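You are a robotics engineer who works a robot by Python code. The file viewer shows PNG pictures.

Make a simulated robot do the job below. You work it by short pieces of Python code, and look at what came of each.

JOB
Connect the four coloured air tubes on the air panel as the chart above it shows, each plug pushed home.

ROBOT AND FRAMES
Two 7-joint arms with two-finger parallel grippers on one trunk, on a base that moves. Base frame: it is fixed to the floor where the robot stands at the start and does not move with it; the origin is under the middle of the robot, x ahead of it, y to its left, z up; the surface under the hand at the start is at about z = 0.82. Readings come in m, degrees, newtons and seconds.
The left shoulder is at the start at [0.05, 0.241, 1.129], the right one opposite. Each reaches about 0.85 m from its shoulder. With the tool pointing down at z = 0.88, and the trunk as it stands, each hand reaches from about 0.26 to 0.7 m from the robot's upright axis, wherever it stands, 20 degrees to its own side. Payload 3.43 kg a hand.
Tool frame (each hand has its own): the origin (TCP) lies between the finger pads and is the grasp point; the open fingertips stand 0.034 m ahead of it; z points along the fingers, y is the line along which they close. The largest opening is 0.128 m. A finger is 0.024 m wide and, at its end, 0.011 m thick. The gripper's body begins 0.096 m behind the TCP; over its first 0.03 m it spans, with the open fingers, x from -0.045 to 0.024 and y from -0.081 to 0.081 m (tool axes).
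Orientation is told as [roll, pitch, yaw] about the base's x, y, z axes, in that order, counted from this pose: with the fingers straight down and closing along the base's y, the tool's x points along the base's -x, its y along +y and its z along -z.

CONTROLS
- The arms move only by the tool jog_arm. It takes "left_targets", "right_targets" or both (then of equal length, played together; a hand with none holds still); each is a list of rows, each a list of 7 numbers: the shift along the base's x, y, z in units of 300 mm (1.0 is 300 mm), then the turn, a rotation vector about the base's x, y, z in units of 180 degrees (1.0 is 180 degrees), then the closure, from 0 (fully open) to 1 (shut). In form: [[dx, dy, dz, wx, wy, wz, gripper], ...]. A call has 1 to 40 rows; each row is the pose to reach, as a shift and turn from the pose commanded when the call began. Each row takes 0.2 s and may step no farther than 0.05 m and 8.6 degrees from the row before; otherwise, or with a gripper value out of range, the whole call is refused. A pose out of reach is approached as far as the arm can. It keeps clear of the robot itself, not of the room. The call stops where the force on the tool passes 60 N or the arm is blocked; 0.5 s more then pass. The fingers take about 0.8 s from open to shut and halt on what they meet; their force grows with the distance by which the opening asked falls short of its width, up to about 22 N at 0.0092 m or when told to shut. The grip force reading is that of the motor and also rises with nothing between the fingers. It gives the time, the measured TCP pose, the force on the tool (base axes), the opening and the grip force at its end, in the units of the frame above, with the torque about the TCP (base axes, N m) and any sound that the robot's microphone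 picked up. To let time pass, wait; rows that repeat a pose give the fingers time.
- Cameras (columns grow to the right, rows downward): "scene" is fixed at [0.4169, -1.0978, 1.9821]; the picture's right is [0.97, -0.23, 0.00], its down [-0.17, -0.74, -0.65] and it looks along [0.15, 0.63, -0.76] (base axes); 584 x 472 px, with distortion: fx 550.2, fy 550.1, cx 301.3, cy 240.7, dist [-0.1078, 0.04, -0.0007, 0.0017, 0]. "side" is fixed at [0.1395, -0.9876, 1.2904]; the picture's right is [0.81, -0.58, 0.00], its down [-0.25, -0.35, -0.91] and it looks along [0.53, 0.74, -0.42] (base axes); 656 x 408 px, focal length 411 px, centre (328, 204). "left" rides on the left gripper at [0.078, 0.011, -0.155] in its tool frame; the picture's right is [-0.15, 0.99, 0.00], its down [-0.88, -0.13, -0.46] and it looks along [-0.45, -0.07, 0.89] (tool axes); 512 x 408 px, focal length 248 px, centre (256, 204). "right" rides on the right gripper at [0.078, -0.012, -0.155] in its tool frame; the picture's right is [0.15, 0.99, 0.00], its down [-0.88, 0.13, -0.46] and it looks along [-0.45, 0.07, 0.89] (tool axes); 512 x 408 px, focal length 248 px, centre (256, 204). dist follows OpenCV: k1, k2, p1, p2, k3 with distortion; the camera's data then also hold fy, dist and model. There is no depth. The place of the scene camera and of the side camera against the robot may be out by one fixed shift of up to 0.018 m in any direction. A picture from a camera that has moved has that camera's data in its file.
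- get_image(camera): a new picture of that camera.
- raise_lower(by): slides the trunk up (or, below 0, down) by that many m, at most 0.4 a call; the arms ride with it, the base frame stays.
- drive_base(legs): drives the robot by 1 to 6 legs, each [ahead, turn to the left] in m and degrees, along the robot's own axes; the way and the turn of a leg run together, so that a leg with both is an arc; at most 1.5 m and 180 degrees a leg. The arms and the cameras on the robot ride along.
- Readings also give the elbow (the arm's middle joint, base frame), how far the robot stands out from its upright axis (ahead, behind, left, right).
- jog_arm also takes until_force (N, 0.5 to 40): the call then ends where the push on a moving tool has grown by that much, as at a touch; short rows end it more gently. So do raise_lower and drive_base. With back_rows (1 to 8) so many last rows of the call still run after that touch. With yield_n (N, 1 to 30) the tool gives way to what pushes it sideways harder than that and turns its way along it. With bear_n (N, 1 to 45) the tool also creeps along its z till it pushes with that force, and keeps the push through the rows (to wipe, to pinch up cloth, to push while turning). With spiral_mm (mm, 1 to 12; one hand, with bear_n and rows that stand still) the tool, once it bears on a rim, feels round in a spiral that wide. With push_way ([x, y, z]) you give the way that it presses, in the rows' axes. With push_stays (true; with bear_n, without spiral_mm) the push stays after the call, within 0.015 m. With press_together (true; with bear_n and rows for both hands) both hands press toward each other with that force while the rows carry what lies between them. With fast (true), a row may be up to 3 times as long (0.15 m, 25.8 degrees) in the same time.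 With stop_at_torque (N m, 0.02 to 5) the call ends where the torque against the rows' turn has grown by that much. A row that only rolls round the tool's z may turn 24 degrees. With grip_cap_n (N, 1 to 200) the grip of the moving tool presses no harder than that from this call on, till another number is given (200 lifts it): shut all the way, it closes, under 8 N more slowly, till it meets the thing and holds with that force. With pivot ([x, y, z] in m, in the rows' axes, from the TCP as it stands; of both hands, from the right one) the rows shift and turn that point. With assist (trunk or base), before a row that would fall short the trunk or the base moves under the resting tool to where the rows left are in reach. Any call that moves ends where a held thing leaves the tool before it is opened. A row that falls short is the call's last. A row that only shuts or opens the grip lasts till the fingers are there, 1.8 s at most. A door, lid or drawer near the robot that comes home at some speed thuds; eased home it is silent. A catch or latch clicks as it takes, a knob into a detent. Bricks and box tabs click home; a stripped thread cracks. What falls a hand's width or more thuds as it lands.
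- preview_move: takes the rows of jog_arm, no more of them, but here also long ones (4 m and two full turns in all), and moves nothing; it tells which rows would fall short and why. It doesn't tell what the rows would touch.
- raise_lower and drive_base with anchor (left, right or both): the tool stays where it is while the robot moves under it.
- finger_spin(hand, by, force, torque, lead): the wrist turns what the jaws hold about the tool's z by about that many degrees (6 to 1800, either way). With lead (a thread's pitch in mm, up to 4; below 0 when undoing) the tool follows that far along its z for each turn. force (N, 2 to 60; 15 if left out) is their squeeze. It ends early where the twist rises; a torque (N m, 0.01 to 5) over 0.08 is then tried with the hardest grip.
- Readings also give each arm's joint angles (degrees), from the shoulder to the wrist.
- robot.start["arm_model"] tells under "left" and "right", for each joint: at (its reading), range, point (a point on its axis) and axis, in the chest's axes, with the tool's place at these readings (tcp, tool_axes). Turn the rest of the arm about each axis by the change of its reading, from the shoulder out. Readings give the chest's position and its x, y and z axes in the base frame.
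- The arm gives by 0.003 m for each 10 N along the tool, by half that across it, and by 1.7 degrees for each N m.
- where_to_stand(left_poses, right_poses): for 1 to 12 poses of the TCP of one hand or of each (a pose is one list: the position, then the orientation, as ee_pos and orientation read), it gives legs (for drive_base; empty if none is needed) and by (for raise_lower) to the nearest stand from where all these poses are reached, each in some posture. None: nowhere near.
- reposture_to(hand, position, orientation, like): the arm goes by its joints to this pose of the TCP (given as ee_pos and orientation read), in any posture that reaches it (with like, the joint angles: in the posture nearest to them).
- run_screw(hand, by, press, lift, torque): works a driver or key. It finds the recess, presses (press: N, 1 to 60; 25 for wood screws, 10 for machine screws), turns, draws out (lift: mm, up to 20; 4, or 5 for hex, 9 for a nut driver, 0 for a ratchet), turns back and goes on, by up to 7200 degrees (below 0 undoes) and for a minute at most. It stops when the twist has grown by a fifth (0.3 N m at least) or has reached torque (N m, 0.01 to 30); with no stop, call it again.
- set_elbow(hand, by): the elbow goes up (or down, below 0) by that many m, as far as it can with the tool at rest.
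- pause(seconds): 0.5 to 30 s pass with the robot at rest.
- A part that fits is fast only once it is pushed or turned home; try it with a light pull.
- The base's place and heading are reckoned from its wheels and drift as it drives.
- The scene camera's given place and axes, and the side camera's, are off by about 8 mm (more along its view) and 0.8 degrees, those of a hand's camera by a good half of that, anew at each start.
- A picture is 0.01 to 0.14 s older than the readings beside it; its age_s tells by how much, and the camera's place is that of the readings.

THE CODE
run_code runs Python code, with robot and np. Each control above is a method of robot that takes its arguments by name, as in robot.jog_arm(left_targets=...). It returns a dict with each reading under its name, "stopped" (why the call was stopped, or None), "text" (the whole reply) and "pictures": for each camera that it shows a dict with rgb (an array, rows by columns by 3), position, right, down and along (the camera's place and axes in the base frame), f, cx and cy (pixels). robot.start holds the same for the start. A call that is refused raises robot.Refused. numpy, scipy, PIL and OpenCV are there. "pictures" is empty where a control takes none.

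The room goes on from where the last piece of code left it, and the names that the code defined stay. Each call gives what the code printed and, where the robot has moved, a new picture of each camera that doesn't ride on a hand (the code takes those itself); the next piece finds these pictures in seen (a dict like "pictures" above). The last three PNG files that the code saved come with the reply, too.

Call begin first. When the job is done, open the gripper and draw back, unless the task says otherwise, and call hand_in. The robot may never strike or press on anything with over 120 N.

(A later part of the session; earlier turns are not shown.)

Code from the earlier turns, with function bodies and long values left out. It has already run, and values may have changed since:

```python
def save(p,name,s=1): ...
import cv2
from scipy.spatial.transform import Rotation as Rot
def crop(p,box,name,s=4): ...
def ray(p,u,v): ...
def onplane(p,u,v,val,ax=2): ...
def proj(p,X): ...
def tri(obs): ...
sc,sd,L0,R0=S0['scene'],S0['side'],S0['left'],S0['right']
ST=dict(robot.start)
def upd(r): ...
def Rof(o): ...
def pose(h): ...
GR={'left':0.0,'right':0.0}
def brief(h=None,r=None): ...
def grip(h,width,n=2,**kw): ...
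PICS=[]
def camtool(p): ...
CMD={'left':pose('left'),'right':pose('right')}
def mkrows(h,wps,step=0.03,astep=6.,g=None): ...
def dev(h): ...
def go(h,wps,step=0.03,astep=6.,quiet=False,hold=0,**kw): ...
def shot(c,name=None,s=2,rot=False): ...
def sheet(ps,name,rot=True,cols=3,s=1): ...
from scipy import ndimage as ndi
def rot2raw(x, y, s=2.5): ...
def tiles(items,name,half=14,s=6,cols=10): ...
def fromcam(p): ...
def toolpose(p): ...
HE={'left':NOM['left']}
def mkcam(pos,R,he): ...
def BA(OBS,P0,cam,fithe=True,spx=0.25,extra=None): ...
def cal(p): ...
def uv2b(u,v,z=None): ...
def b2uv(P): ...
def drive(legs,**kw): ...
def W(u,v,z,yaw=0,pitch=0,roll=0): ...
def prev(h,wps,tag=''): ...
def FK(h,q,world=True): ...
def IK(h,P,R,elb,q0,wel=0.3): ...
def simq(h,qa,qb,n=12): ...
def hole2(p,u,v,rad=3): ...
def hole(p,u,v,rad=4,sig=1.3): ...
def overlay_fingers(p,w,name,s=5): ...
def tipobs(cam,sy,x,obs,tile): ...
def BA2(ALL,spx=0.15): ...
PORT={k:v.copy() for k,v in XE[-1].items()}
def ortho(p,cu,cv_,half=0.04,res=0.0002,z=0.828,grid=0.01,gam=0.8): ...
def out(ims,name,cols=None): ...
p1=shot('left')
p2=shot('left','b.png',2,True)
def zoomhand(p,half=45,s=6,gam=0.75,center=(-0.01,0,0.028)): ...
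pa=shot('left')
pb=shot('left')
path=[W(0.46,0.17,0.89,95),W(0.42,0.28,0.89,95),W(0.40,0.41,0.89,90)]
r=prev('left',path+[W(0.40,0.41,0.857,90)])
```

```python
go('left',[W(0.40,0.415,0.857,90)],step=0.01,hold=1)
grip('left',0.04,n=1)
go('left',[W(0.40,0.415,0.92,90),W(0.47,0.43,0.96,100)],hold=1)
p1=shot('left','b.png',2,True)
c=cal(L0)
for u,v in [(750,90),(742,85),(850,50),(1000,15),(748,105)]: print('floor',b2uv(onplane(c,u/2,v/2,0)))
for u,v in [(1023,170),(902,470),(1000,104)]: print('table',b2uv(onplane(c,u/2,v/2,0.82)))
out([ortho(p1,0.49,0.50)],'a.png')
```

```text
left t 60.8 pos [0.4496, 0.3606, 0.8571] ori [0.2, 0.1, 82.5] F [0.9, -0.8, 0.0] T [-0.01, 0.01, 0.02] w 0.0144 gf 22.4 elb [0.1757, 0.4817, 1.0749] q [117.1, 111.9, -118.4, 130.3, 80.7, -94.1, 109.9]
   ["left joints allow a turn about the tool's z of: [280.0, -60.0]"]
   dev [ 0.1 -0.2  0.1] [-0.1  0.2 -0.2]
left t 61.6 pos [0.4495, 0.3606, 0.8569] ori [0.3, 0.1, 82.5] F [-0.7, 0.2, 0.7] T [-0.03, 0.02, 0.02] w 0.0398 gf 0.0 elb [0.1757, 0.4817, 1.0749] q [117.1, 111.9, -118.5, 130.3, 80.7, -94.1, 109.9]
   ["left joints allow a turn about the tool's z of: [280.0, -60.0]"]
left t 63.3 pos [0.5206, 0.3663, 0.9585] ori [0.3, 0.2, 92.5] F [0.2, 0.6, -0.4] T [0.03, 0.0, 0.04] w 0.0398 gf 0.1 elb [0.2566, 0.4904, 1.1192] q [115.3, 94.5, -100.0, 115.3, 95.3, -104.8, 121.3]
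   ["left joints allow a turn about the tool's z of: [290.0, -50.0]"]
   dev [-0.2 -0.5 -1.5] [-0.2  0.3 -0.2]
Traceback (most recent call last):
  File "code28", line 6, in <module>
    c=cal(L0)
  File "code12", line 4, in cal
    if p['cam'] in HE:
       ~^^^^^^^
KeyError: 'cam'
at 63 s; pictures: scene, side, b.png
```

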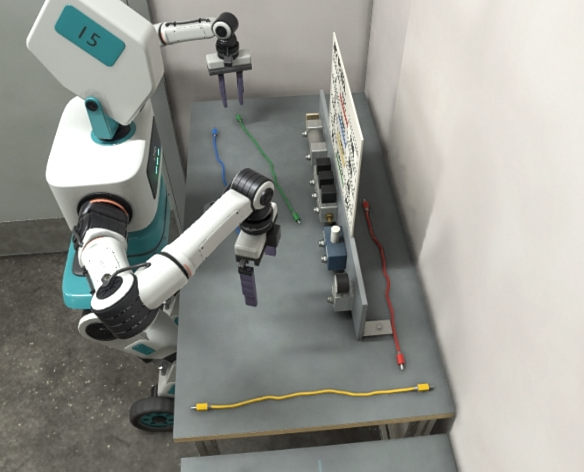

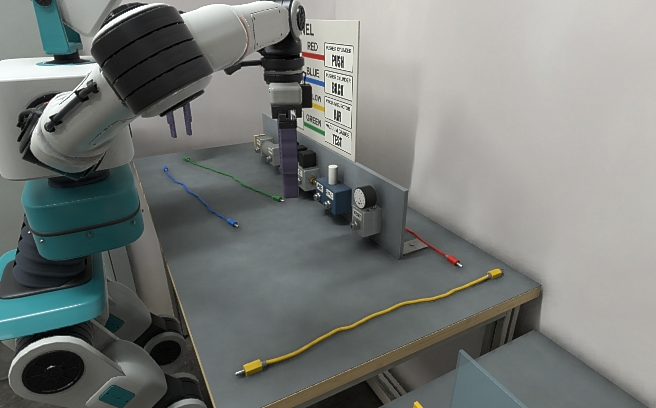

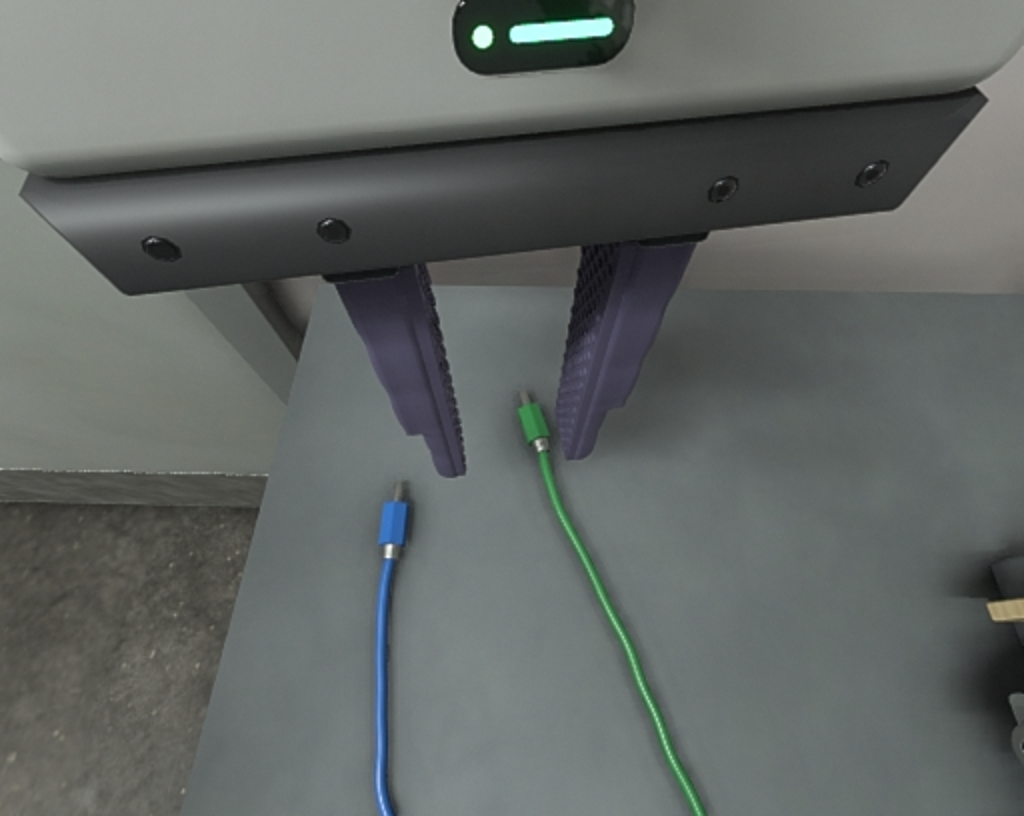

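```python
L0['cam']='left'; R0['cam']='right'
c=cal(L0)
for u,v in [(750,90),(742,85),(850,50),(1000,15),(748,105)]: print('floor',b2uv(onplane(c,u/2,v/2,0)))
for u,v in [(1023,170),(902,470),(1000,104)]: print('table',b2uv(onplane(c,u/2,v/2,0.82)))
c=cal(p1)
for x,y in [(500,286),(1000,294),(320,284)]: print('t',b2uv(onplane(c,*rot2raw(x,y,2),0.82)))
for x,y in [(10,502),(250,506)]: print('f',b2uv(onplane(c,*rot2raw(x,y,2),0.0)))
def colmask(rgb,col):
    hsv=cv2.cvtColor(rgb,cv2.COLOR_RGB2HSV).astype(int); H,S,V=hsv[...,0],hsv[...,1],hsv[...,2]
    return {'blue':(H>98)&(H<118)&(S>110)&(V>50),'green':(H>45)&(H<85)&(S>90)&(V>35),'yellow':(H>17)&(H<35)&(S>120)&(V>70),'red':((H<8)|(H>170))&(S>110)&(V>45)}[col]
def findplug(p,col,cu,cv_,yaw,half=0.04,z=0.828,show=True):
    res=0.0002; im=ortho(p,cu,cv_,half,res,z,grid=0,gam=1.0)
    m=colmask(im,col); m=ndi.binary_fill_holes(ndi.binary_closing(m,iterations=3))
    k=cv2.getStructuringElement(cv2.MORPH_ELLIPSE,(47,47)); mo=cv2.morphologyEx(m.astype(np.uint8),cv2.MORPH_OPEN,k)
    lab,n=ndi.label(mo); assert n>0,'no plug'
    big=1+np.argmax(ndi.sum(mo,lab,range(1,n+1))); mo=(lab==big)
    mo=m&ndi.binary_dilation(mo,iterations=14)
    ii,jj=np.nonzero(mo); P=np.c_[cu+half-(ii+.5)*res,cv_+half-(jj+.5)*res]
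    c=P.mean(0); w,V=np.linalg.eigh(np.cov((P-c).T)); d=V[:,1]
    if d@[np.cos(np.radians(yaw)),np.sin(np.radians(yaw))]<0: d=-d
    # refine the direction on the side edges
    for _ in range(3):
        nrm=np.array([-d[1],d[0]]); s=(P-c)@d; t=(P-c)@nrm; bins=np.arange(-0.008,0.0081,0.001)
        mid=[(t[np.abs(s-b)<0.0005].max()+t[np.abs(s-b)<0.0005].min())/2 for b in bins]
        a,b=np.polyfit(bins,mid,1); d=d+a*nrm; d/=np.linalg.norm(d); c=c+b*nrm
    yw=np.degrees(np.arctan2(d[1],d[0])); yw+=360*round((yaw-yw)/360)
    print(col,'centre',c,'yaw %.1f'%yw,'size',np.sqrt(12*w)*1e3)
    im=ortho(p,cu,cv_,half,res,z); nrm=np.array([-d[1],d[0]])
    def px(q): return (int((cv_+half-q[1])/res),int((cu+half-q[0])/res))
    for a,b,e in [(-.012,.012,.007),(.012,.026,.003)]:
        cv2.polylines(im,[np.array([px(c+d*a+nrm*e),px(c+d*b+nrm*e),px(c+d*b-nrm*e),px(c+d*a-nrm*e)])],True,(255,0,255),1)
    return c,yw,im
c1,y1,i1=findplug(p1,'green',0.48,0.50,110)
c2,y2,i2=findplug(p2,'green',0.63,0.01,-70)
out([i1,i2],'a.png')
```

```text
floor [0.2268 0.6681 0.    ]
floor [0.2167 0.648  0.    ]
floor [0.1565 0.875  0.    ]
floor [0.1015 1.1808 0.    ]
floor [0.2561 0.6693 0.    ]
table [0.3671 0.6047 0.82  ]
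table [0.7085 0.6052 0.82  ]
table [0.3126 0.5601 0.82  ]
t [0.4562 0.6042 0.82  ]
t [0.8344 0.6035 0.82  ]
t [0.3174 0.6036 0.82  ]
f [-0.7014  0.6489  0.    ]
f [-0.1422  0.6512  0.    ]
green centre [0.4817 0.4855] yaw 108.4 size [15.21   24.7026]
Traceback (most recent call last):
  File "code29", line 35, in <module>
    c2,y2,i2=findplug(p2,'green',0.63,0.01,-70)
             ~~~~~~~~^^^^^^^^^^^^^^^^^^^^^^^^^^
  File "code29", line 16, in findplug
    lab,n=ndi.label(mo); assert n>0,'no plug'
                                ^^^
AssertionError: no plug
at 63 s; pictures: none, as the robot has not moved
```

```python
grip('right',0.04,n=1)
go('right',[W(0.60,-0.05,0.98,-50),W(0.625,0.01,0.93,-65)],hold=1)
p3=shot('right','b.png',2,True)
out([i1,ortho(p2,0.63,0.01),ortho(p3,0.63,0.01)],'a.png')
```

```text
right t 64.3 pos [0.4832, -0.3947, 1.051] ori [-0.1, -0.2, -27.2] F [0.4, 0.8, 0.2] T [-0.04, -0.02, 0.02] w 0.0397 gf 0.1 elb [0.246, -0.5712, 1.251] q [142.9, 60.5, -122.2, 113.5, -62.3, 95.0, -112.5]
   ["right joints allow a turn about the tool's z of: [290.0, -60.0]"]
right t 67.6 pos [0.6207, -0.0694, 0.93] ori [0.1, 0.0, -72.2] F [-0.8, 0.0, -1.3] T [0.0, 0.0, 0.0] w 0.0397 gf 0.1 elb [0.4429, -0.2983, 1.2603] q [117.5, -3.4, -121.5, 74.2, -52.2, 69.8, -51.8]
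   ["right joints allow a turn about the tool's z of: [120.0, -120.0]"]
   dev [-0.5  0.1  0. ] [ 0.  -0.1  0.1]
at 68 s; pictures: scene, side, b.png, a.png
```

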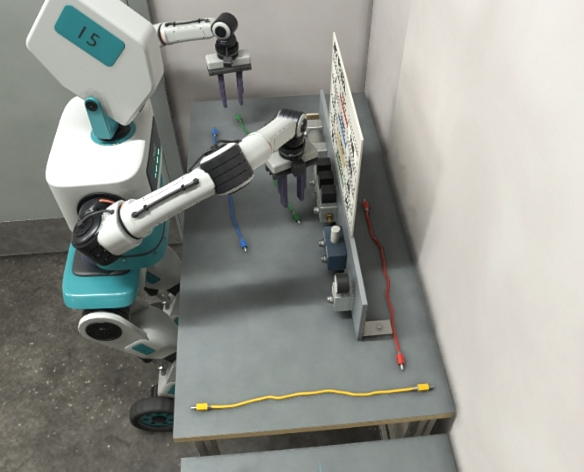

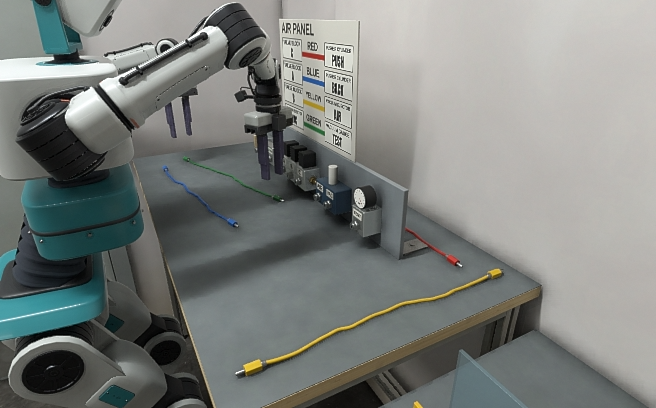

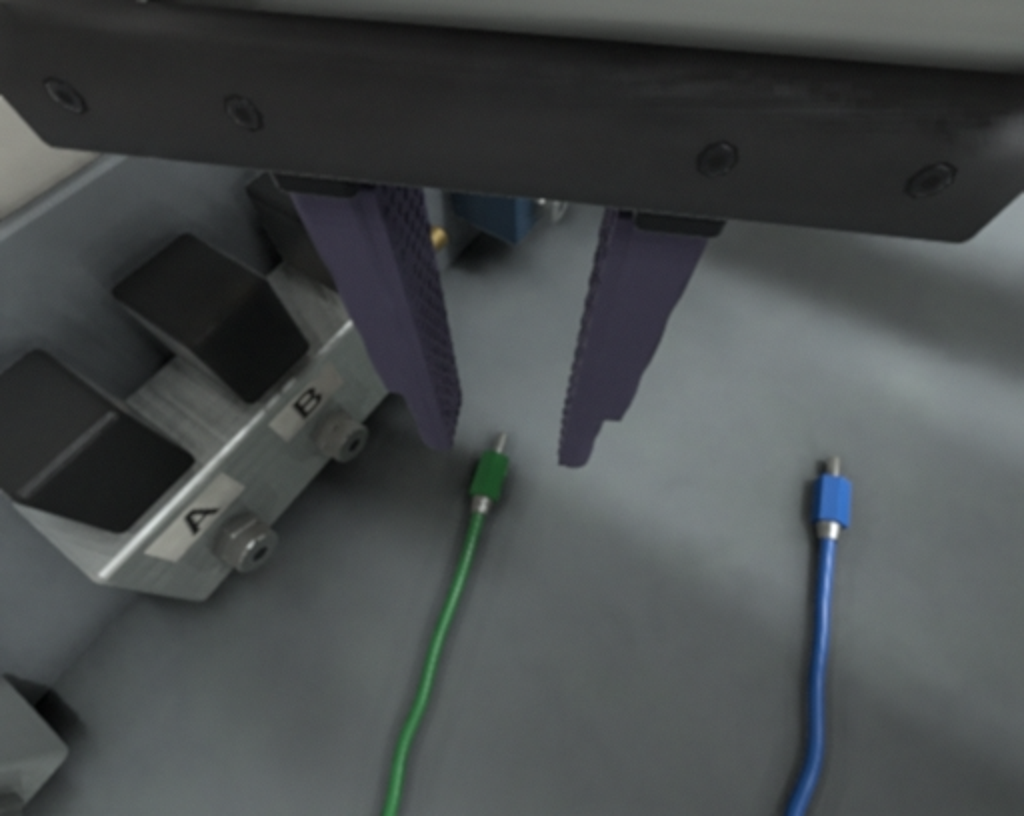

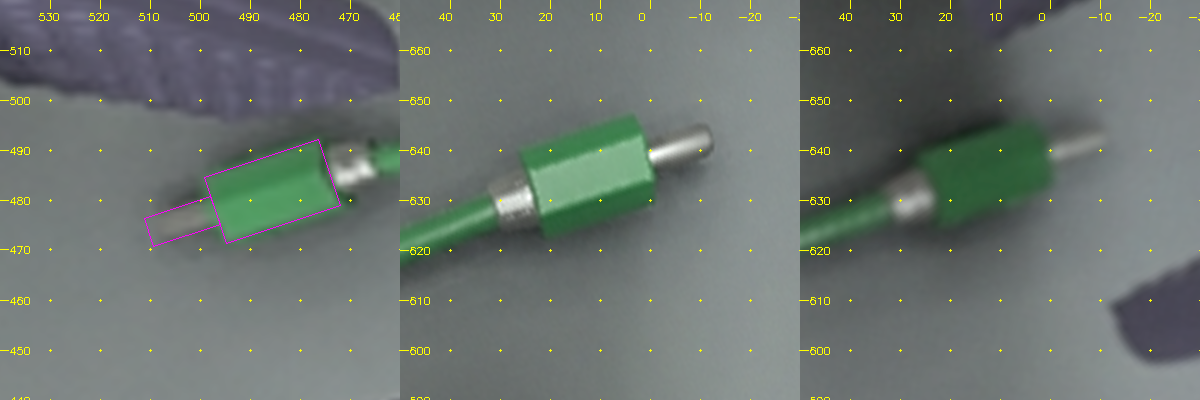

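```python
c1_,c2_=cal(PICS[1]),cal(PICS[2])
for nm,a,b in [('solB top L',(655,477),(1013,432)),('solB top R',(724,468),(1072,427)),('solB bot L',(664,556),(1008,510)),('solA bot R',(607,566),(954,520)),('blk top L',(512,590),(845,545))]:
    X,e=tri([(c1_,*rot2raw(*a)),(c2_,*rot2raw(*b))]); print(nm,b2uv(X),e)
print('panel top',b2uv(onplane(c1_,*rot2raw(600,412),0.97)))
c=mkcam(np.zeros(3),np.eye(3),HE['left'])
for x,y in [(128,294),(20,192),(897,210),(988,98)]:
    print([onplane(c,*rot2raw(x,y,2),z) for z in (-0.096,-0.11)],onplane(c,*rot2raw(x,y,2),0.024,0))
def colmask(rgb,col):
    hsv=cv2.cvtColor(rgb,cv2.COLOR_RGB2HSV).astype(int); H,S,V=hsv[...,0],hsv[...,1],hsv[...,2]
    return {'blue':(H>98)&(H<118)&(S>100)&(V>45),'green':(H>45)&(H<85)&(S>62)&(V>30),'yellow':(H>17)&(H<35)&(S>90)&(V>60),'red':((H<8)|(H>170))&(S>85)&(V>45)}[col]
c2,y2,i2=findplug(p3,'green',0.63,0.01,-70); findplug(p2,'green',0.63,0.01,-70);
```

```text
solB top L [0.7008 0.0635 0.9539] [array([0.1, 0.8]), array([-0.1, -0.7])]
solB top R [0.7035 0.0329 0.9523] [array([0. , 0.3]), array([-0. , -0.3])]
solB bot L [0.6999 0.0635 0.9175] [array([0.1, 0.5]), array([-0.1, -0.4])]
solA bot R [0.7013 0.0889 0.9159] [array([0. , 0.3]), array([-0. , -0.3])]
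blk top L [0.7179 0.1343 0.9039] [array([0. , 0.2]), array([-0. , -0.2])]
panel top [0.7872 0.0805 0.97  ]
[array([ 0.0214,  0.0642, -0.096 ]), array([ 0.0351,  0.0523, -0.11  ])] [ 0.024   0.0619 -0.0987]
[array([-0.0055,  0.0878, -0.096 ]), array([ 0.0144,  0.0705, -0.11  ])] [ 0.024   0.0621 -0.1167]
[array([ 0.0219, -0.0641, -0.096 ]), array([ 0.0355, -0.0465, -0.11  ])] [ 0.024  -0.0614 -0.0982]
[array([-0.0056, -0.0986, -0.096 ]), array([ 0.0144, -0.0731, -0.11  ])] [ 0.024  -0.0607 -0.1168]
green centre [0.6357 0.0127] yaw -70.5 size [16.6581 25.0627]
green centre [0.6347 0.0119] yaw -71.6 size [19.1966 24.9043]
at 68 s; pictures: none, as the robot has not moved
```

```python
ZG=0.8562
def pick(h,col,c,yw,back=0.003,width=0.036,side=0.0,z=0.828,close=True):
    d=np.array([np.cos(np.radians(yw)),np.sin(np.radians(yw))])
    if abs(ST[h+'_gripper_width']-width)>0.005: grip(h,width,n=1)
    g=c-d*back
    go(h,[W(g[0],g[1],0.895,yw)],hold=1,quiet=True)
    p=shot(h); c,yw,im=findplug(p,col,c[0],c[1],yw,z=z)
    d=np.array([np.cos(np.radians(yw)),np.sin(np.radians(yw))]); g=c-d*(back+0.0005)+side*np.array([-d[1],d[0]])
    # correct for the offset between commanded and measured pose
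    off=toolpose(p)[0]-CMD[h][0]; print('off',off*1e3)
    off=0.6*off
    a,o=W(g[0],g[1],0.875,yw); b,o=W(g[0],g[1],ZG+z-0.828,yw)
    go(h,[(a-off,o),(b-off,o)],step=0.01,hold=1)
    p=shot(h)
    if close and not ST['stopped']:
        grip(h,0,n=1)
    q=shot(h)
    out([cv2.resize(im,(540,540)),zoomhand(p),zoomhand(q)],'a.png')
    return q
q=pick('left','green',c1,y1)
```

```text
green centre [0.4815 0.4849] yaw 107.8 size [15.8518 26.1133]
off [ 0.7743  0.0081 -1.1571]
left t 70.0 pos [0.5402, 0.4166, 0.857] ori [0.3, -0.3, 100.3] F [0.4, 0.5, 0.4] T [0.02, 0.02, 0.01] w 0.0398 gf 0.1 elb [0.2493, 0.4892, 1.1139] q [103.7, 96.0, -108.3, 106.8, 87.2, -86.3, 118.3]
   ["left joints allow a turn about the tool's z of: [290.0, -50.0]"]
   dev [0.8 0.2 0.1] [ 0.2  0.3 -0.2]
left t 71.0 pos [0.5402, 0.4166, 0.8569] ori [0.3, -0.3, 100.3] F [-0.7, 0.0, 0.8] T [-0.01, 0.02, -0.02] w 0.0147 gf 22.0 elb [0.2493, 0.4892, 1.1139] q [103.7, 96.0, -108.3, 106.8, 87.2, -86.2, 118.3]
   ["left joints allow a turn about the tool's z of: [290.0, -50.0]"]
at 71 s; pictures: scene, side, a.png
```

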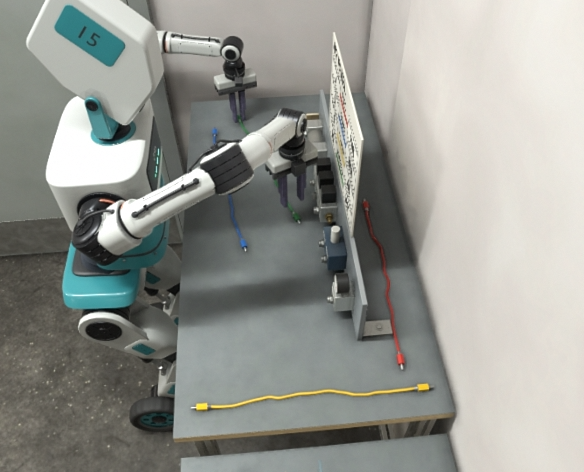

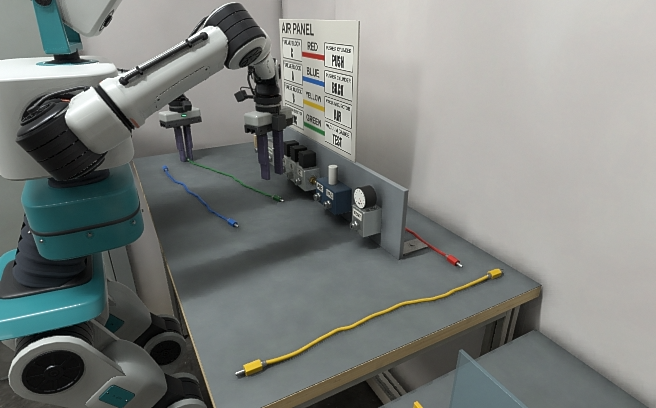

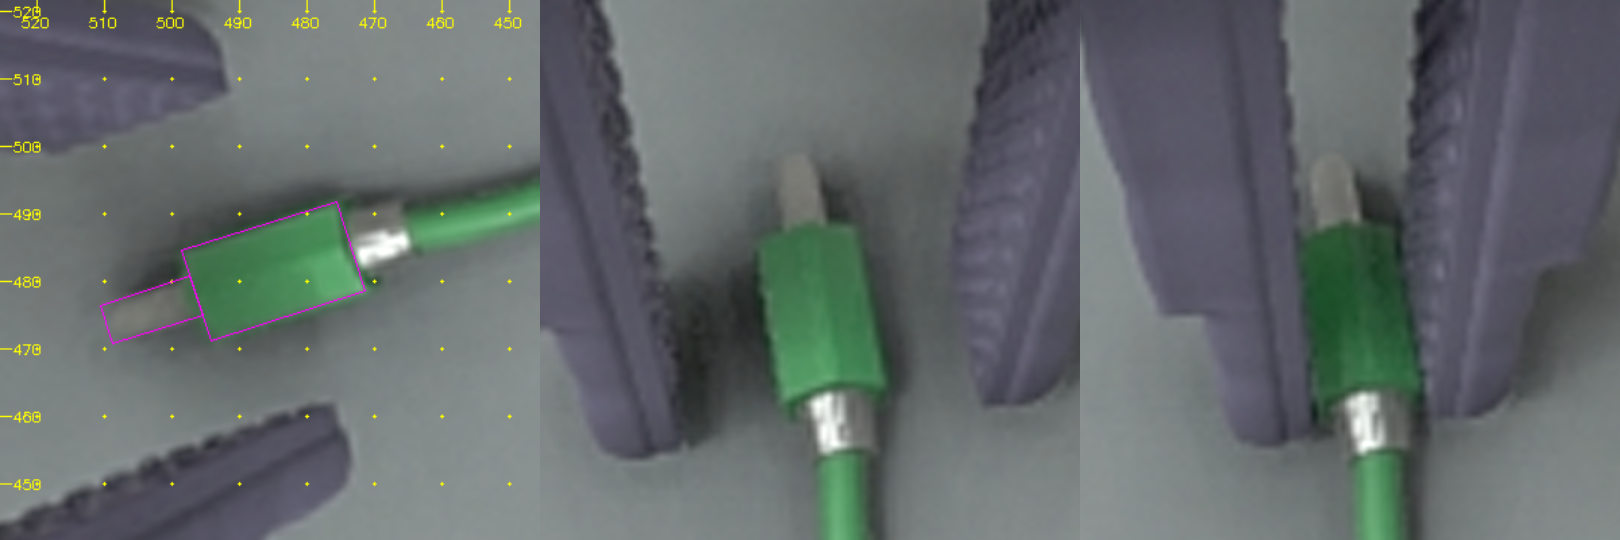

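```python
go('left',[W(0.475,0.50,0.885,108),W(0.468,0.518,0.90,108)],step=0.012,hold=1)
p3=shot('right','b.png',2,True)
c2,y2,i2=findplug(p3,'green',0.622,0.05,-70); out([i2],'a.png')
prev('right',[W(c2[0]-0.005,c2[1],0.895,y2),W(c2[0]-0.005,c2[1],0.856,y2)])
```

```text
left t 72.7 pos [0.5289, 0.4535, 0.9] ori [0.1, -0.1, 100.9] F [0.1, -0.5, 0.1] T [0.0, 0.03, -0.03] w 0.0147 gf 22.1 elb [0.2348, 0.4883, 1.1122] q [106.1, 99.4, -101.5, 102.9, 88.4, -94.9, 111.5]
   ["left joints allow a turn about the tool's z of: [280.0, -60.0]"]
   dev [-1.1 -0.8  0. ] [0.1 0.1 0.2]
green centre [0.6247 0.0541] yaw -70.2 size [16.7841 25.44  ]
 every row is in reach
at 73 s; pictures: scene, side, b.png, a.png
```

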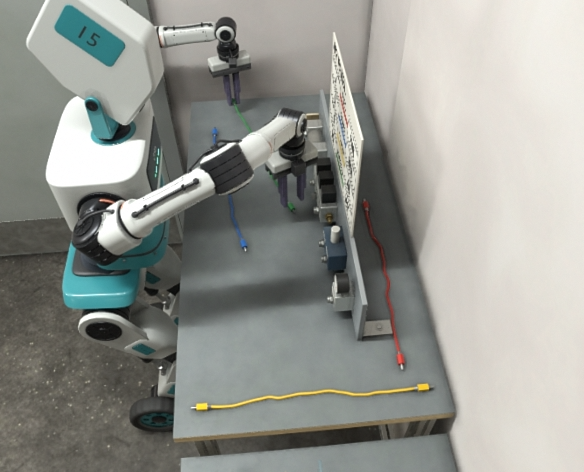

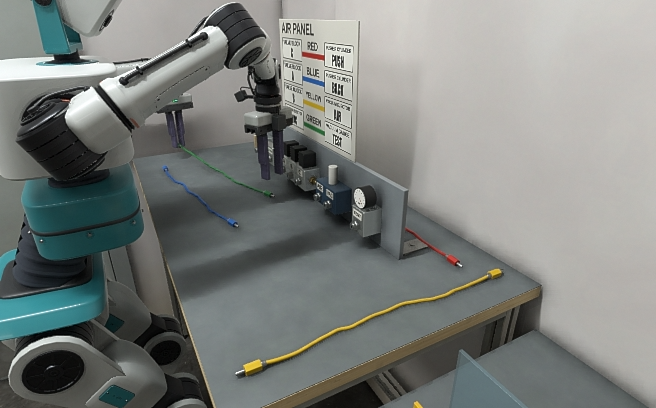

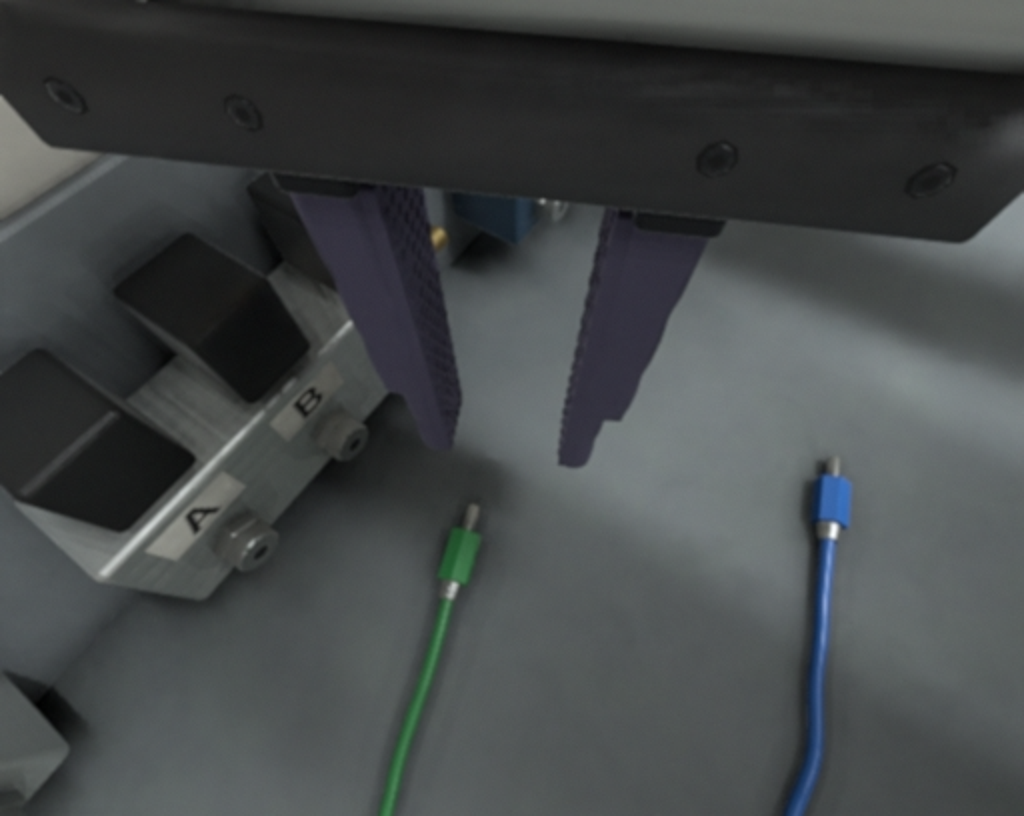

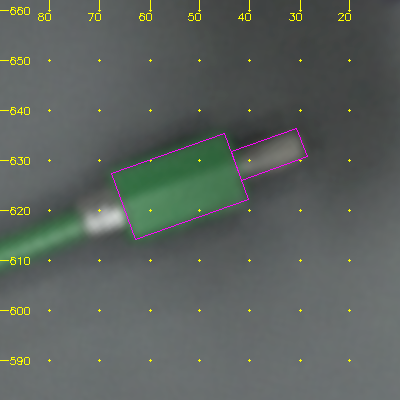

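```python
q=pick('right','green',c2,y2,side=-0.004,width=0.04)
```

```text
green centre [0.6252 0.0531] yaw -70.1 size [16.2684 26.0054]
off [-0.1661  1.4972 -1.5093]
right t 74.8 pos [0.6231, -0.024, 0.8557] ori [-0.1, 0.1, -77.2] F [-0.4, -0.1, -0.4] T [0.03, -0.02, 0.01] w 0.0397 gf 0.1 elb [0.4641, -0.2557, 1.1998] q [106.8, -11.5, -121.6, 65.6, -58.2, 67.3, -43.7]
   ["right joints allow a turn about the tool's z of: [90.0, -130.0]"]
   dev [ 0.8  1.1 -1.4] [0.1 0.1 0.2]
right t 75.6 pos [0.6225, -0.0248, 0.8579] ori [-0.1, 0.1, -77.2] F [1.0, -0.1, -0.1] T [-0.04, 0.0, 0.0] w 0.0144 gf 22.4 elb [0.4641, -0.2557, 1.1998] q [106.9, -11.5, -121.5, 65.7, -58.2, 67.4, -43.6]
   ["right joints allow a turn about the tool's z of: [90.0, -130.0]"]
at 76 s; pictures: scene, side, a.png
```

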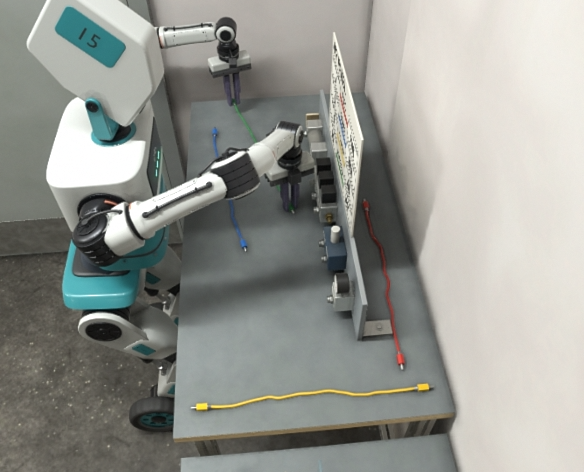

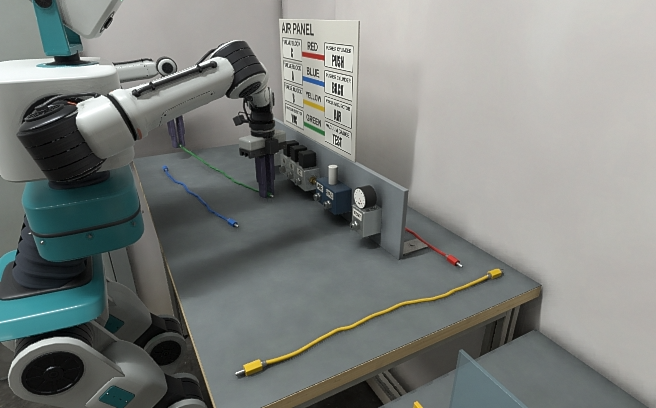

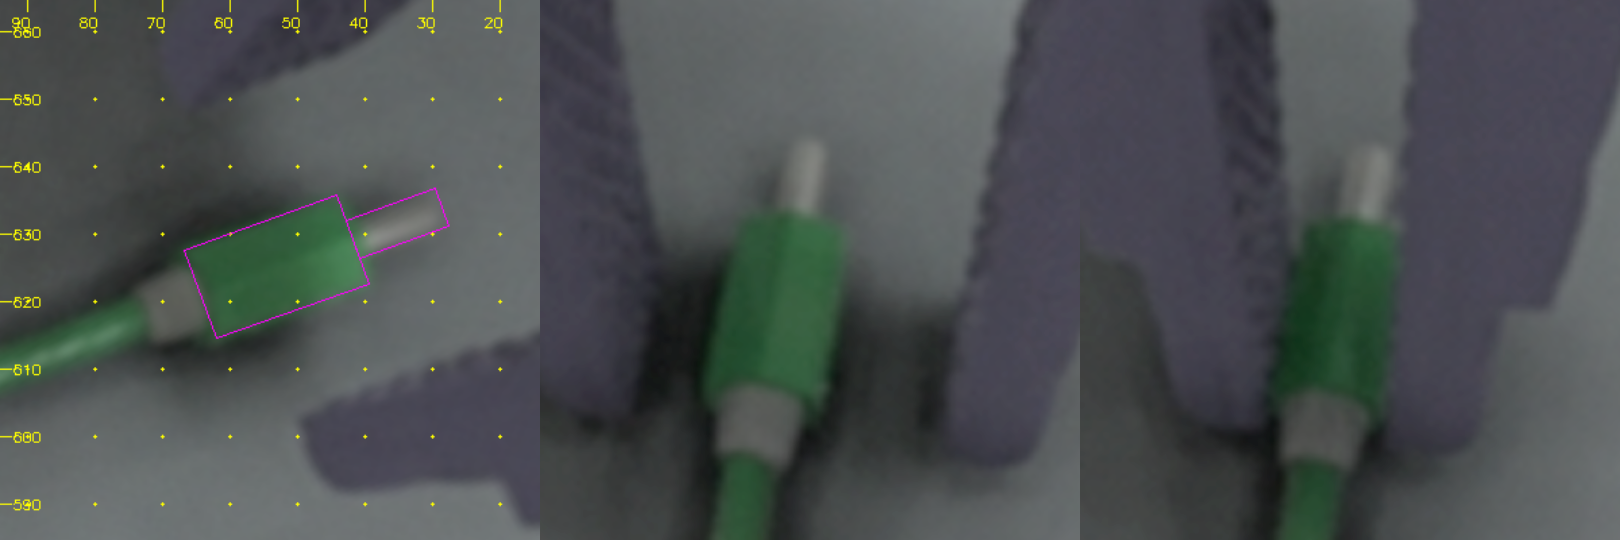

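```python
def rows2(wl,wr,step=0.025,astep=5.):
    out_={'left':[],'right':[]}; cur={h:CMD[h] for h in CMD}
    for a,b in zip(wl,wr):
        tg={}; n=1
        for h,w in(('left',a),('right',b)):
            pp,Rp=cur[h]
            pos,R=(pp,Rp) if w is None else (np.array(w[0],float),Rof(w[1]) if np.ndim(w[1])==1 else w[1])
            rv=Rot.from_matrix(R@Rp.T).as_rotvec(); tg[h]=(pos,R,rv)
            n=max(n,int(np.ceil(max(np.linalg.norm(pos-pp)/step,np.degrees(np.linalg.norm(rv))/astep))))
        for h in tg:
            pos,R,rv=tg[h]; pp,Rp=cur[h]; p0,R0_=CMD[h]
            for i in range(1,n+1):
                s=i/n; P=pp+(pos-pp)*s; Rr=Rot.from_rotvec(rv*s).as_matrix()@Rp
                out_[h].append([float(x) for x in list((P-p0)/0.3)+list(Rot.from_matrix(Rr@R0_.T).as_rotvec()/np.pi)+[GR[h]]])
            cur[h]=(pos,R)
    return out_,cur
def prev2(wl,wr,tag=''):
    rows,_=rows2(wl,wr,0.06,12); r=robot.preview_move(left_targets=rows['left'],right_targets=rows['right']); print(tag,r['text']); return 'every row' in r['text'] and 'short' not in r['text']
def go2(wl,wr,step=0.025,astep=5.,hold=1,**kw):
    rows,cur=rows2(wl,wr,step,astep)
    for h in rows: rows[h]+=[rows[h][-1]]*hold
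    assert len(rows['left'])<=40,len(rows['left'])
    r=upd(robot.jog_arm(left_targets=rows['left'],right_targets=rows['right'],**kw)); brief()
    for h in CMD:
        CMD[h]=cur[h]; dp,da=dev(h); print('   dev',h,np.round(dp,1),np.round(da,1))
        if r['stopped'] or np.linalg.norm(dp)>6 or np.linalg.norm(da)>2.5: CMD[h]=pose(h); print('   CMD reset',h)
    return r
wl=[W(0.475,0.50,0.92,105),W(0.50,0.44,0.98,90),W(0.56,0.22,1.08,45)]
wr=[W(0.60,0.06,0.90,-70),W(0.58,0.03,0.98,-65),W(0.58,-0.10,1.08,-40)]
if prev2(wl,wr): go2(wl,wr)
pl=shot('left');pr=shot('right'); sheet([pl,pr],'a.png',cols=2,s=1.5)
```

```text
every row is in reach
left t 79.4 pos [0.5828, 0.1488, 1.0786] ori [0.2, 0.0, 37.7] F [0.0, -0.1, -1.0] T [0.02, -0.02, -0.03] w 0.0147 gf 22.4 elb [0.4318, 0.3874, 1.2202] q [117.7, 52.3, -89.7, 103.7, 112.5, -107.2, 99.4]
right t 79.4 pos [0.5623, -0.1726, 1.0794] ori [0.1, 0.1, -47.4] F [0.7, -0.8, -0.1] T [-0.01, -0.01, -0.01] w 0.0144 gf 22.2 elb [0.3894, -0.4145, 1.304] q [128.6, 20.6, -105.7, 90.3, -54.2, 89.7, -75.0]
   ["left joints allow a turn about the tool's z of: [270.0, -80.0]", "right joints allow a turn about the tool's z of: [270.0, -100.0]"]
   dev left [-0.6  1.7 -1.4] [ 0.2  0.1 -0. ]
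   dev right [-0.3  0.3 -0.6] [ 0.1 -0.  -0.1]
at 79 s; pictures: scene, side, a.png
```

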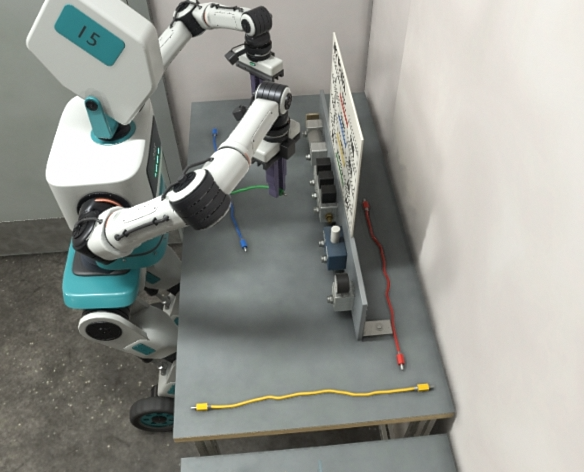

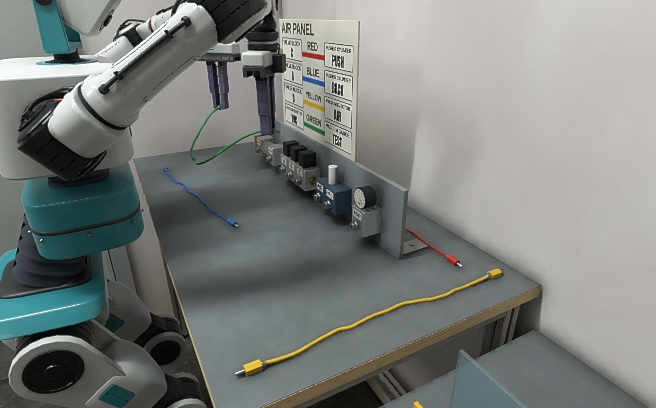

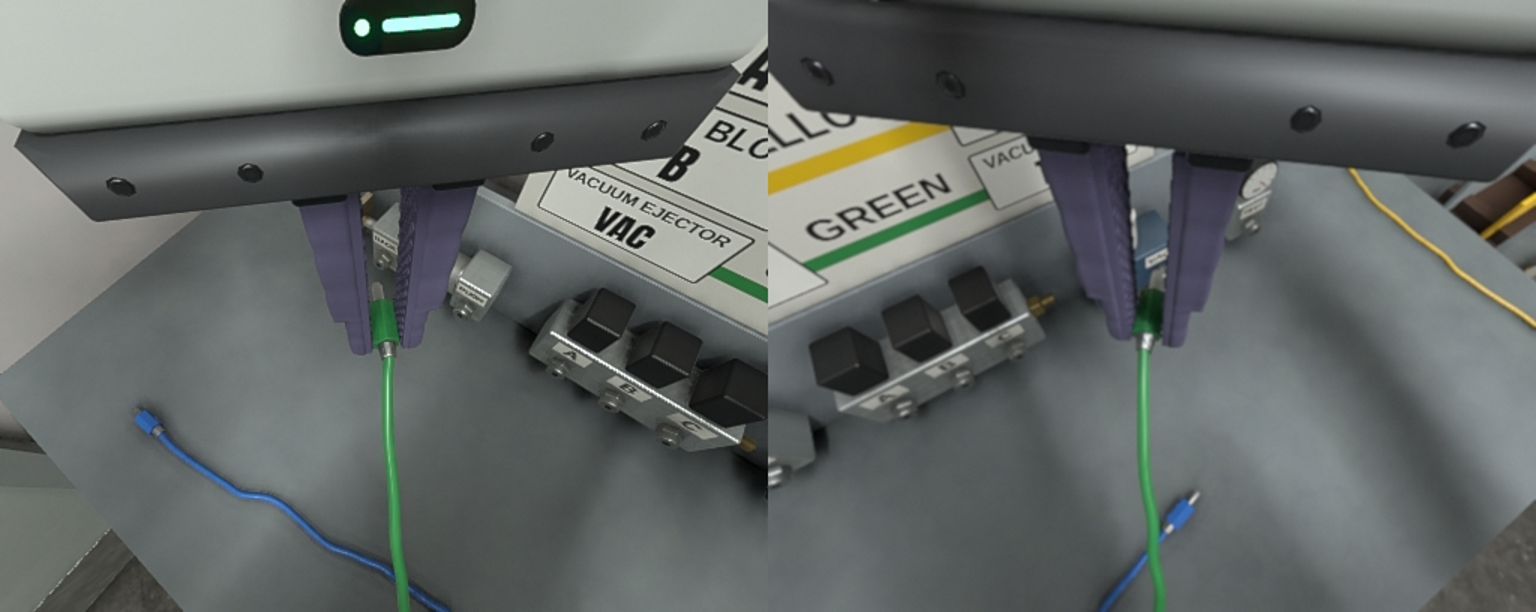

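```python
wl=[W(0.60,0.0,1.06,20),W(0.62,-0.07,0.98,10)]
wr=[W(0.60,-0.27,1.04,-15),W(0.635,-0.3047,0.93,0)]
if prev2(wl,wr): go2(wl,wr)
pl=shot('left');pr=shot('right'); sheet([pl,pr],'a.png',cols=2,s=1.5)
```

```text
every row is in reach
left t 82.9 pos [0.6073, -0.149, 0.9812] ori [0.0, 0.1, 2.7] F [0.1, -0.2, -1.0] T [0.0, 0.04, -0.02] w 0.0147 gf 21.8 elb [0.5235, 0.1397, 1.2025] q [104.5, 2.8, -92.9, 73.3, 104.5, -92.2, 80.0]
right t 82.9 pos [0.5916, -0.3837, 0.9294] ori [-0.1, 0.0, -7.2] F [0.0, -0.3, -0.1] T [0.03, -0.01, 0.02] w 0.0144 gf 21.8 elb [0.3406, -0.5439, 1.2017] q [112.4, 49.3, -113.2, 96.8, -76.3, 82.8, -136.0]
   ["left joints allow a turn about the tool's z of: [250.0, -110.0]", "right joints allow a turn about the tool's z of: [310.0, -30.0]"]
   dev left [ 1.2 -0.8  1.2] [-0.   0.1  0. ]
   dev right [ 0.5 -0.8 -0.6] [-0.1  0.   0.1]
at 83 s; pictures: scene, side, a.png
```

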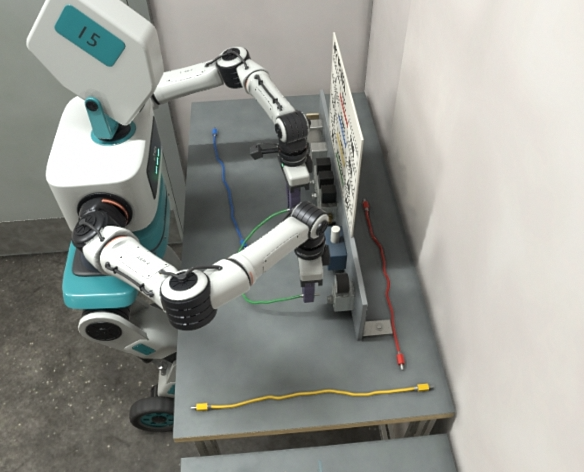

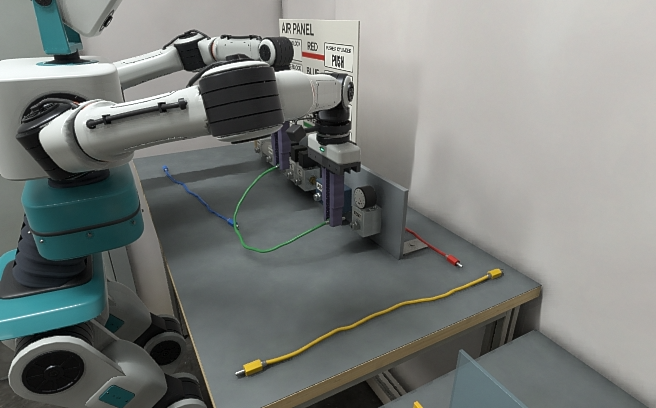

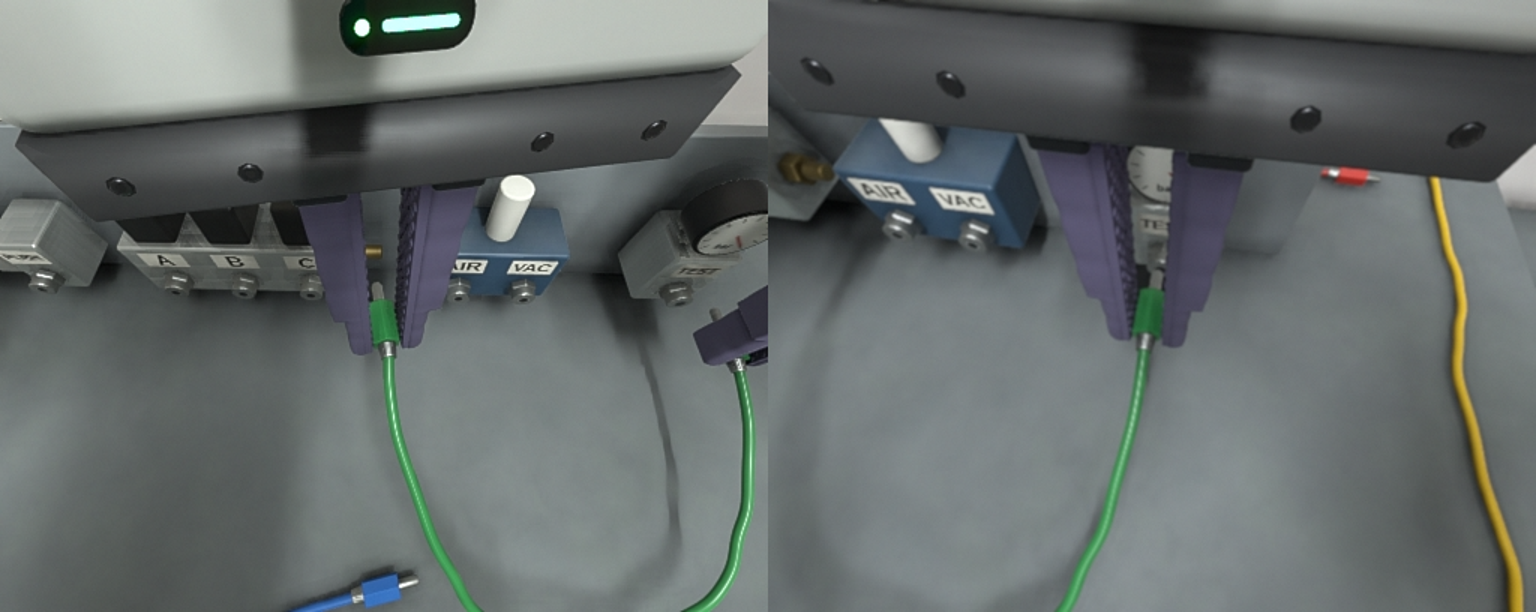

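```python
def zoomat(p,X,half=30,s=9,gam=0.75,marks=()):
    c=cal(p); uvc=proj(c,X)
    M=np.array([[s,0,-(uvc[0]-0.5)*s+half*s-0.5],[0,s,-(uvc[1]-0.5)*s+half*s-0.5]])
    t=cv2.warpAffine(p['rgb'],M,(2*half*s,2*half*s),flags=cv2.INTER_CUBIC)
    t=np.clip(255*(t/255.)**gam,0,255).astype(np.uint8)
    for Xm,col in marks:
        q=(proj(c,Xm)-uvc)*s+half*s; cv2.circle(t,(int(q[0]),int(q[1])),2,col,-1)
    return np.ascontiguousarray(np.rot90(t,2)) if p['cam'] in('left','right') else t
NRM=uv2b(1,0,0)
def look(h,port,other=True,name='a.png'):
    p=shot(h); P=PORT[port]; tp,R=toolpose(p)
    axis=[(P-NRM*d,(255,0,0)) for d in (0,0.005,0.01,0.02,0.03,0.04)]
    pl=[(tp+R@np.array([x,0,0.029]),(0,255,255)) for x in(-0.029,-0.0155,0.0085)]
    ims=[zoomat(p,P-NRM*0.012,marks=axis+pl)]
    if other:
        o=shot('left' if h=='right' else 'right'); ims.append(zoomat(o,P-NRM*0.012,marks=axis+pl))
    out(ims,name); print('tool',b2uv(tp),'cmd',b2uv(CMD[h][0]),'port',b2uv(P))
    return p
go2([W(0.62,-0.085,0.93,-10)],[W(0.647,-0.3047,0.904,0)],step=0.01)
p=look('right','TEST')
```

```text
left t 85.1 pos [0.6036, -0.1628, 0.9292] ori [0.3, -0.3, -17.1] F [0.7, 0.9, 0.8] T [0.01, -0.01, 0.02] w 0.0147 gf 22.3 elb [0.5287, 0.1281, 1.173] q [99.1, 0.7, -95.1, 73.6, 99.7, -87.9, 62.1]
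right t 85.1 pos [0.605, -0.3836, 0.9041] ori [-0.1, 0.1, -7.3] F [0.3, 0.6, 0.2] T [-0.02, 0.01, -0.02] w 0.0144 gf 22.1 elb [0.3522, -0.5421, 1.1887] q [108.6, 47.6, -113.8, 93.9, -78.1, 79.7, -137.0]
   ["left joints allow a turn about the tool's z of: [230.0, -110.0]", "right joints allow a turn about the tool's z of: [310.0, -30.0]"]
   dev left [-0.6  0.3 -0.8] [ 0.2 -0.4  0.2]
   dev right [2.  0.8 0.1] [-0.1  0.1  0. ]
tool [ 0.6484 -0.3034  0.9042] cmd [ 0.647  -0.3047  0.904 ] port [ 0.6818 -0.3047  0.875 ]
at 85 s; pictures: scene, side, a.png
```

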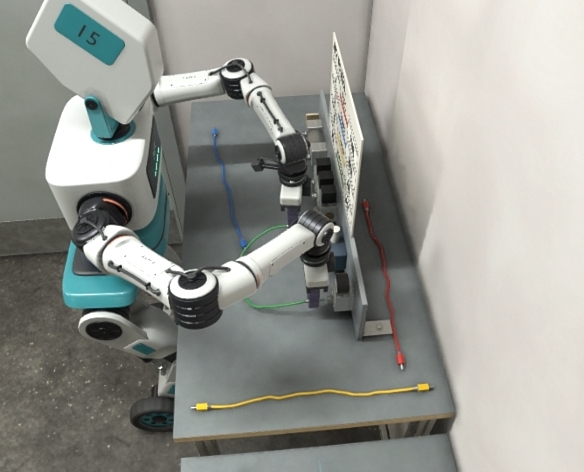

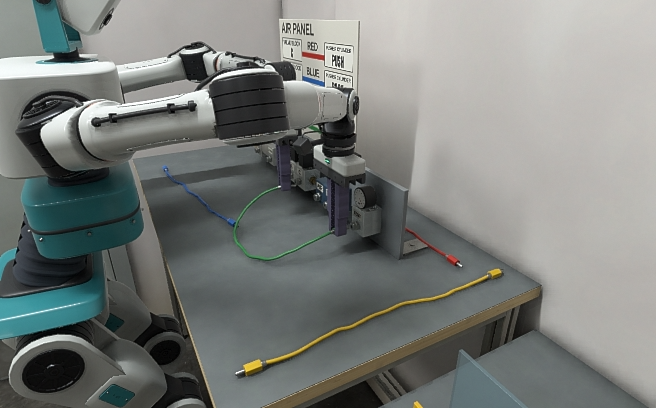

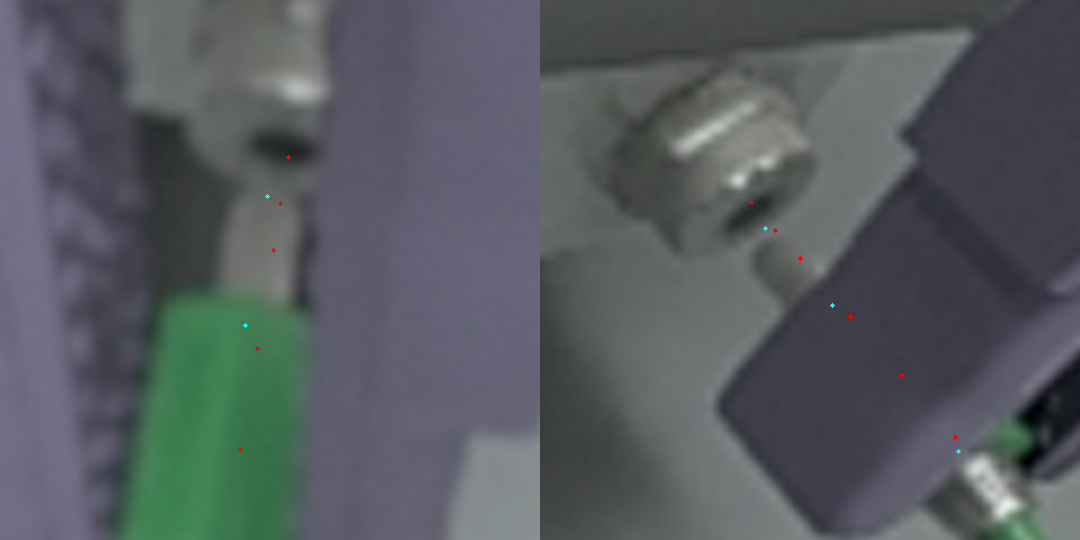

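```python
def unz(p,X,x,y,half=30,s=9):
    uvc=proj(cal(p),X); return uvc+(np.array([2*half*s-x,2*half*s-y])-half*s)/s
pr,pl=PICS[-2],PICS[-1]; Xc=PORT['TEST']-NRM*0.012
H,e=tri([(cal(pr),*unz(pr,Xc,283,149)),(cal(pl),*unz(pl,Xc,750-540,211))]); print(b2uv(H),e)
Tp,e=tri([(cal(pr),*unz(pr,Xc,267,200)),(cal(pl),*unz(pl,Xc,771-540,254))]); print(b2uv(Tp),e)
print((b2uv(Tp)-b2uv(H))*1e3); tp,R=toolpose(pr); print(R.T@(Tp-tp))
```

```text
[ 0.6817 -0.3041  0.875 ] [array([ 0.1, -1. ]), array([0.2, 0.7])]
[ 0.6758 -0.3034  0.8743] [array([ 0.2, -1.8]), array([0.3, 1.2])]
[-5.8595  0.6979 -0.7783]
[-0.0275 -0.      0.0299]
at 85 s; pictures: none, as the robot has not moved
```

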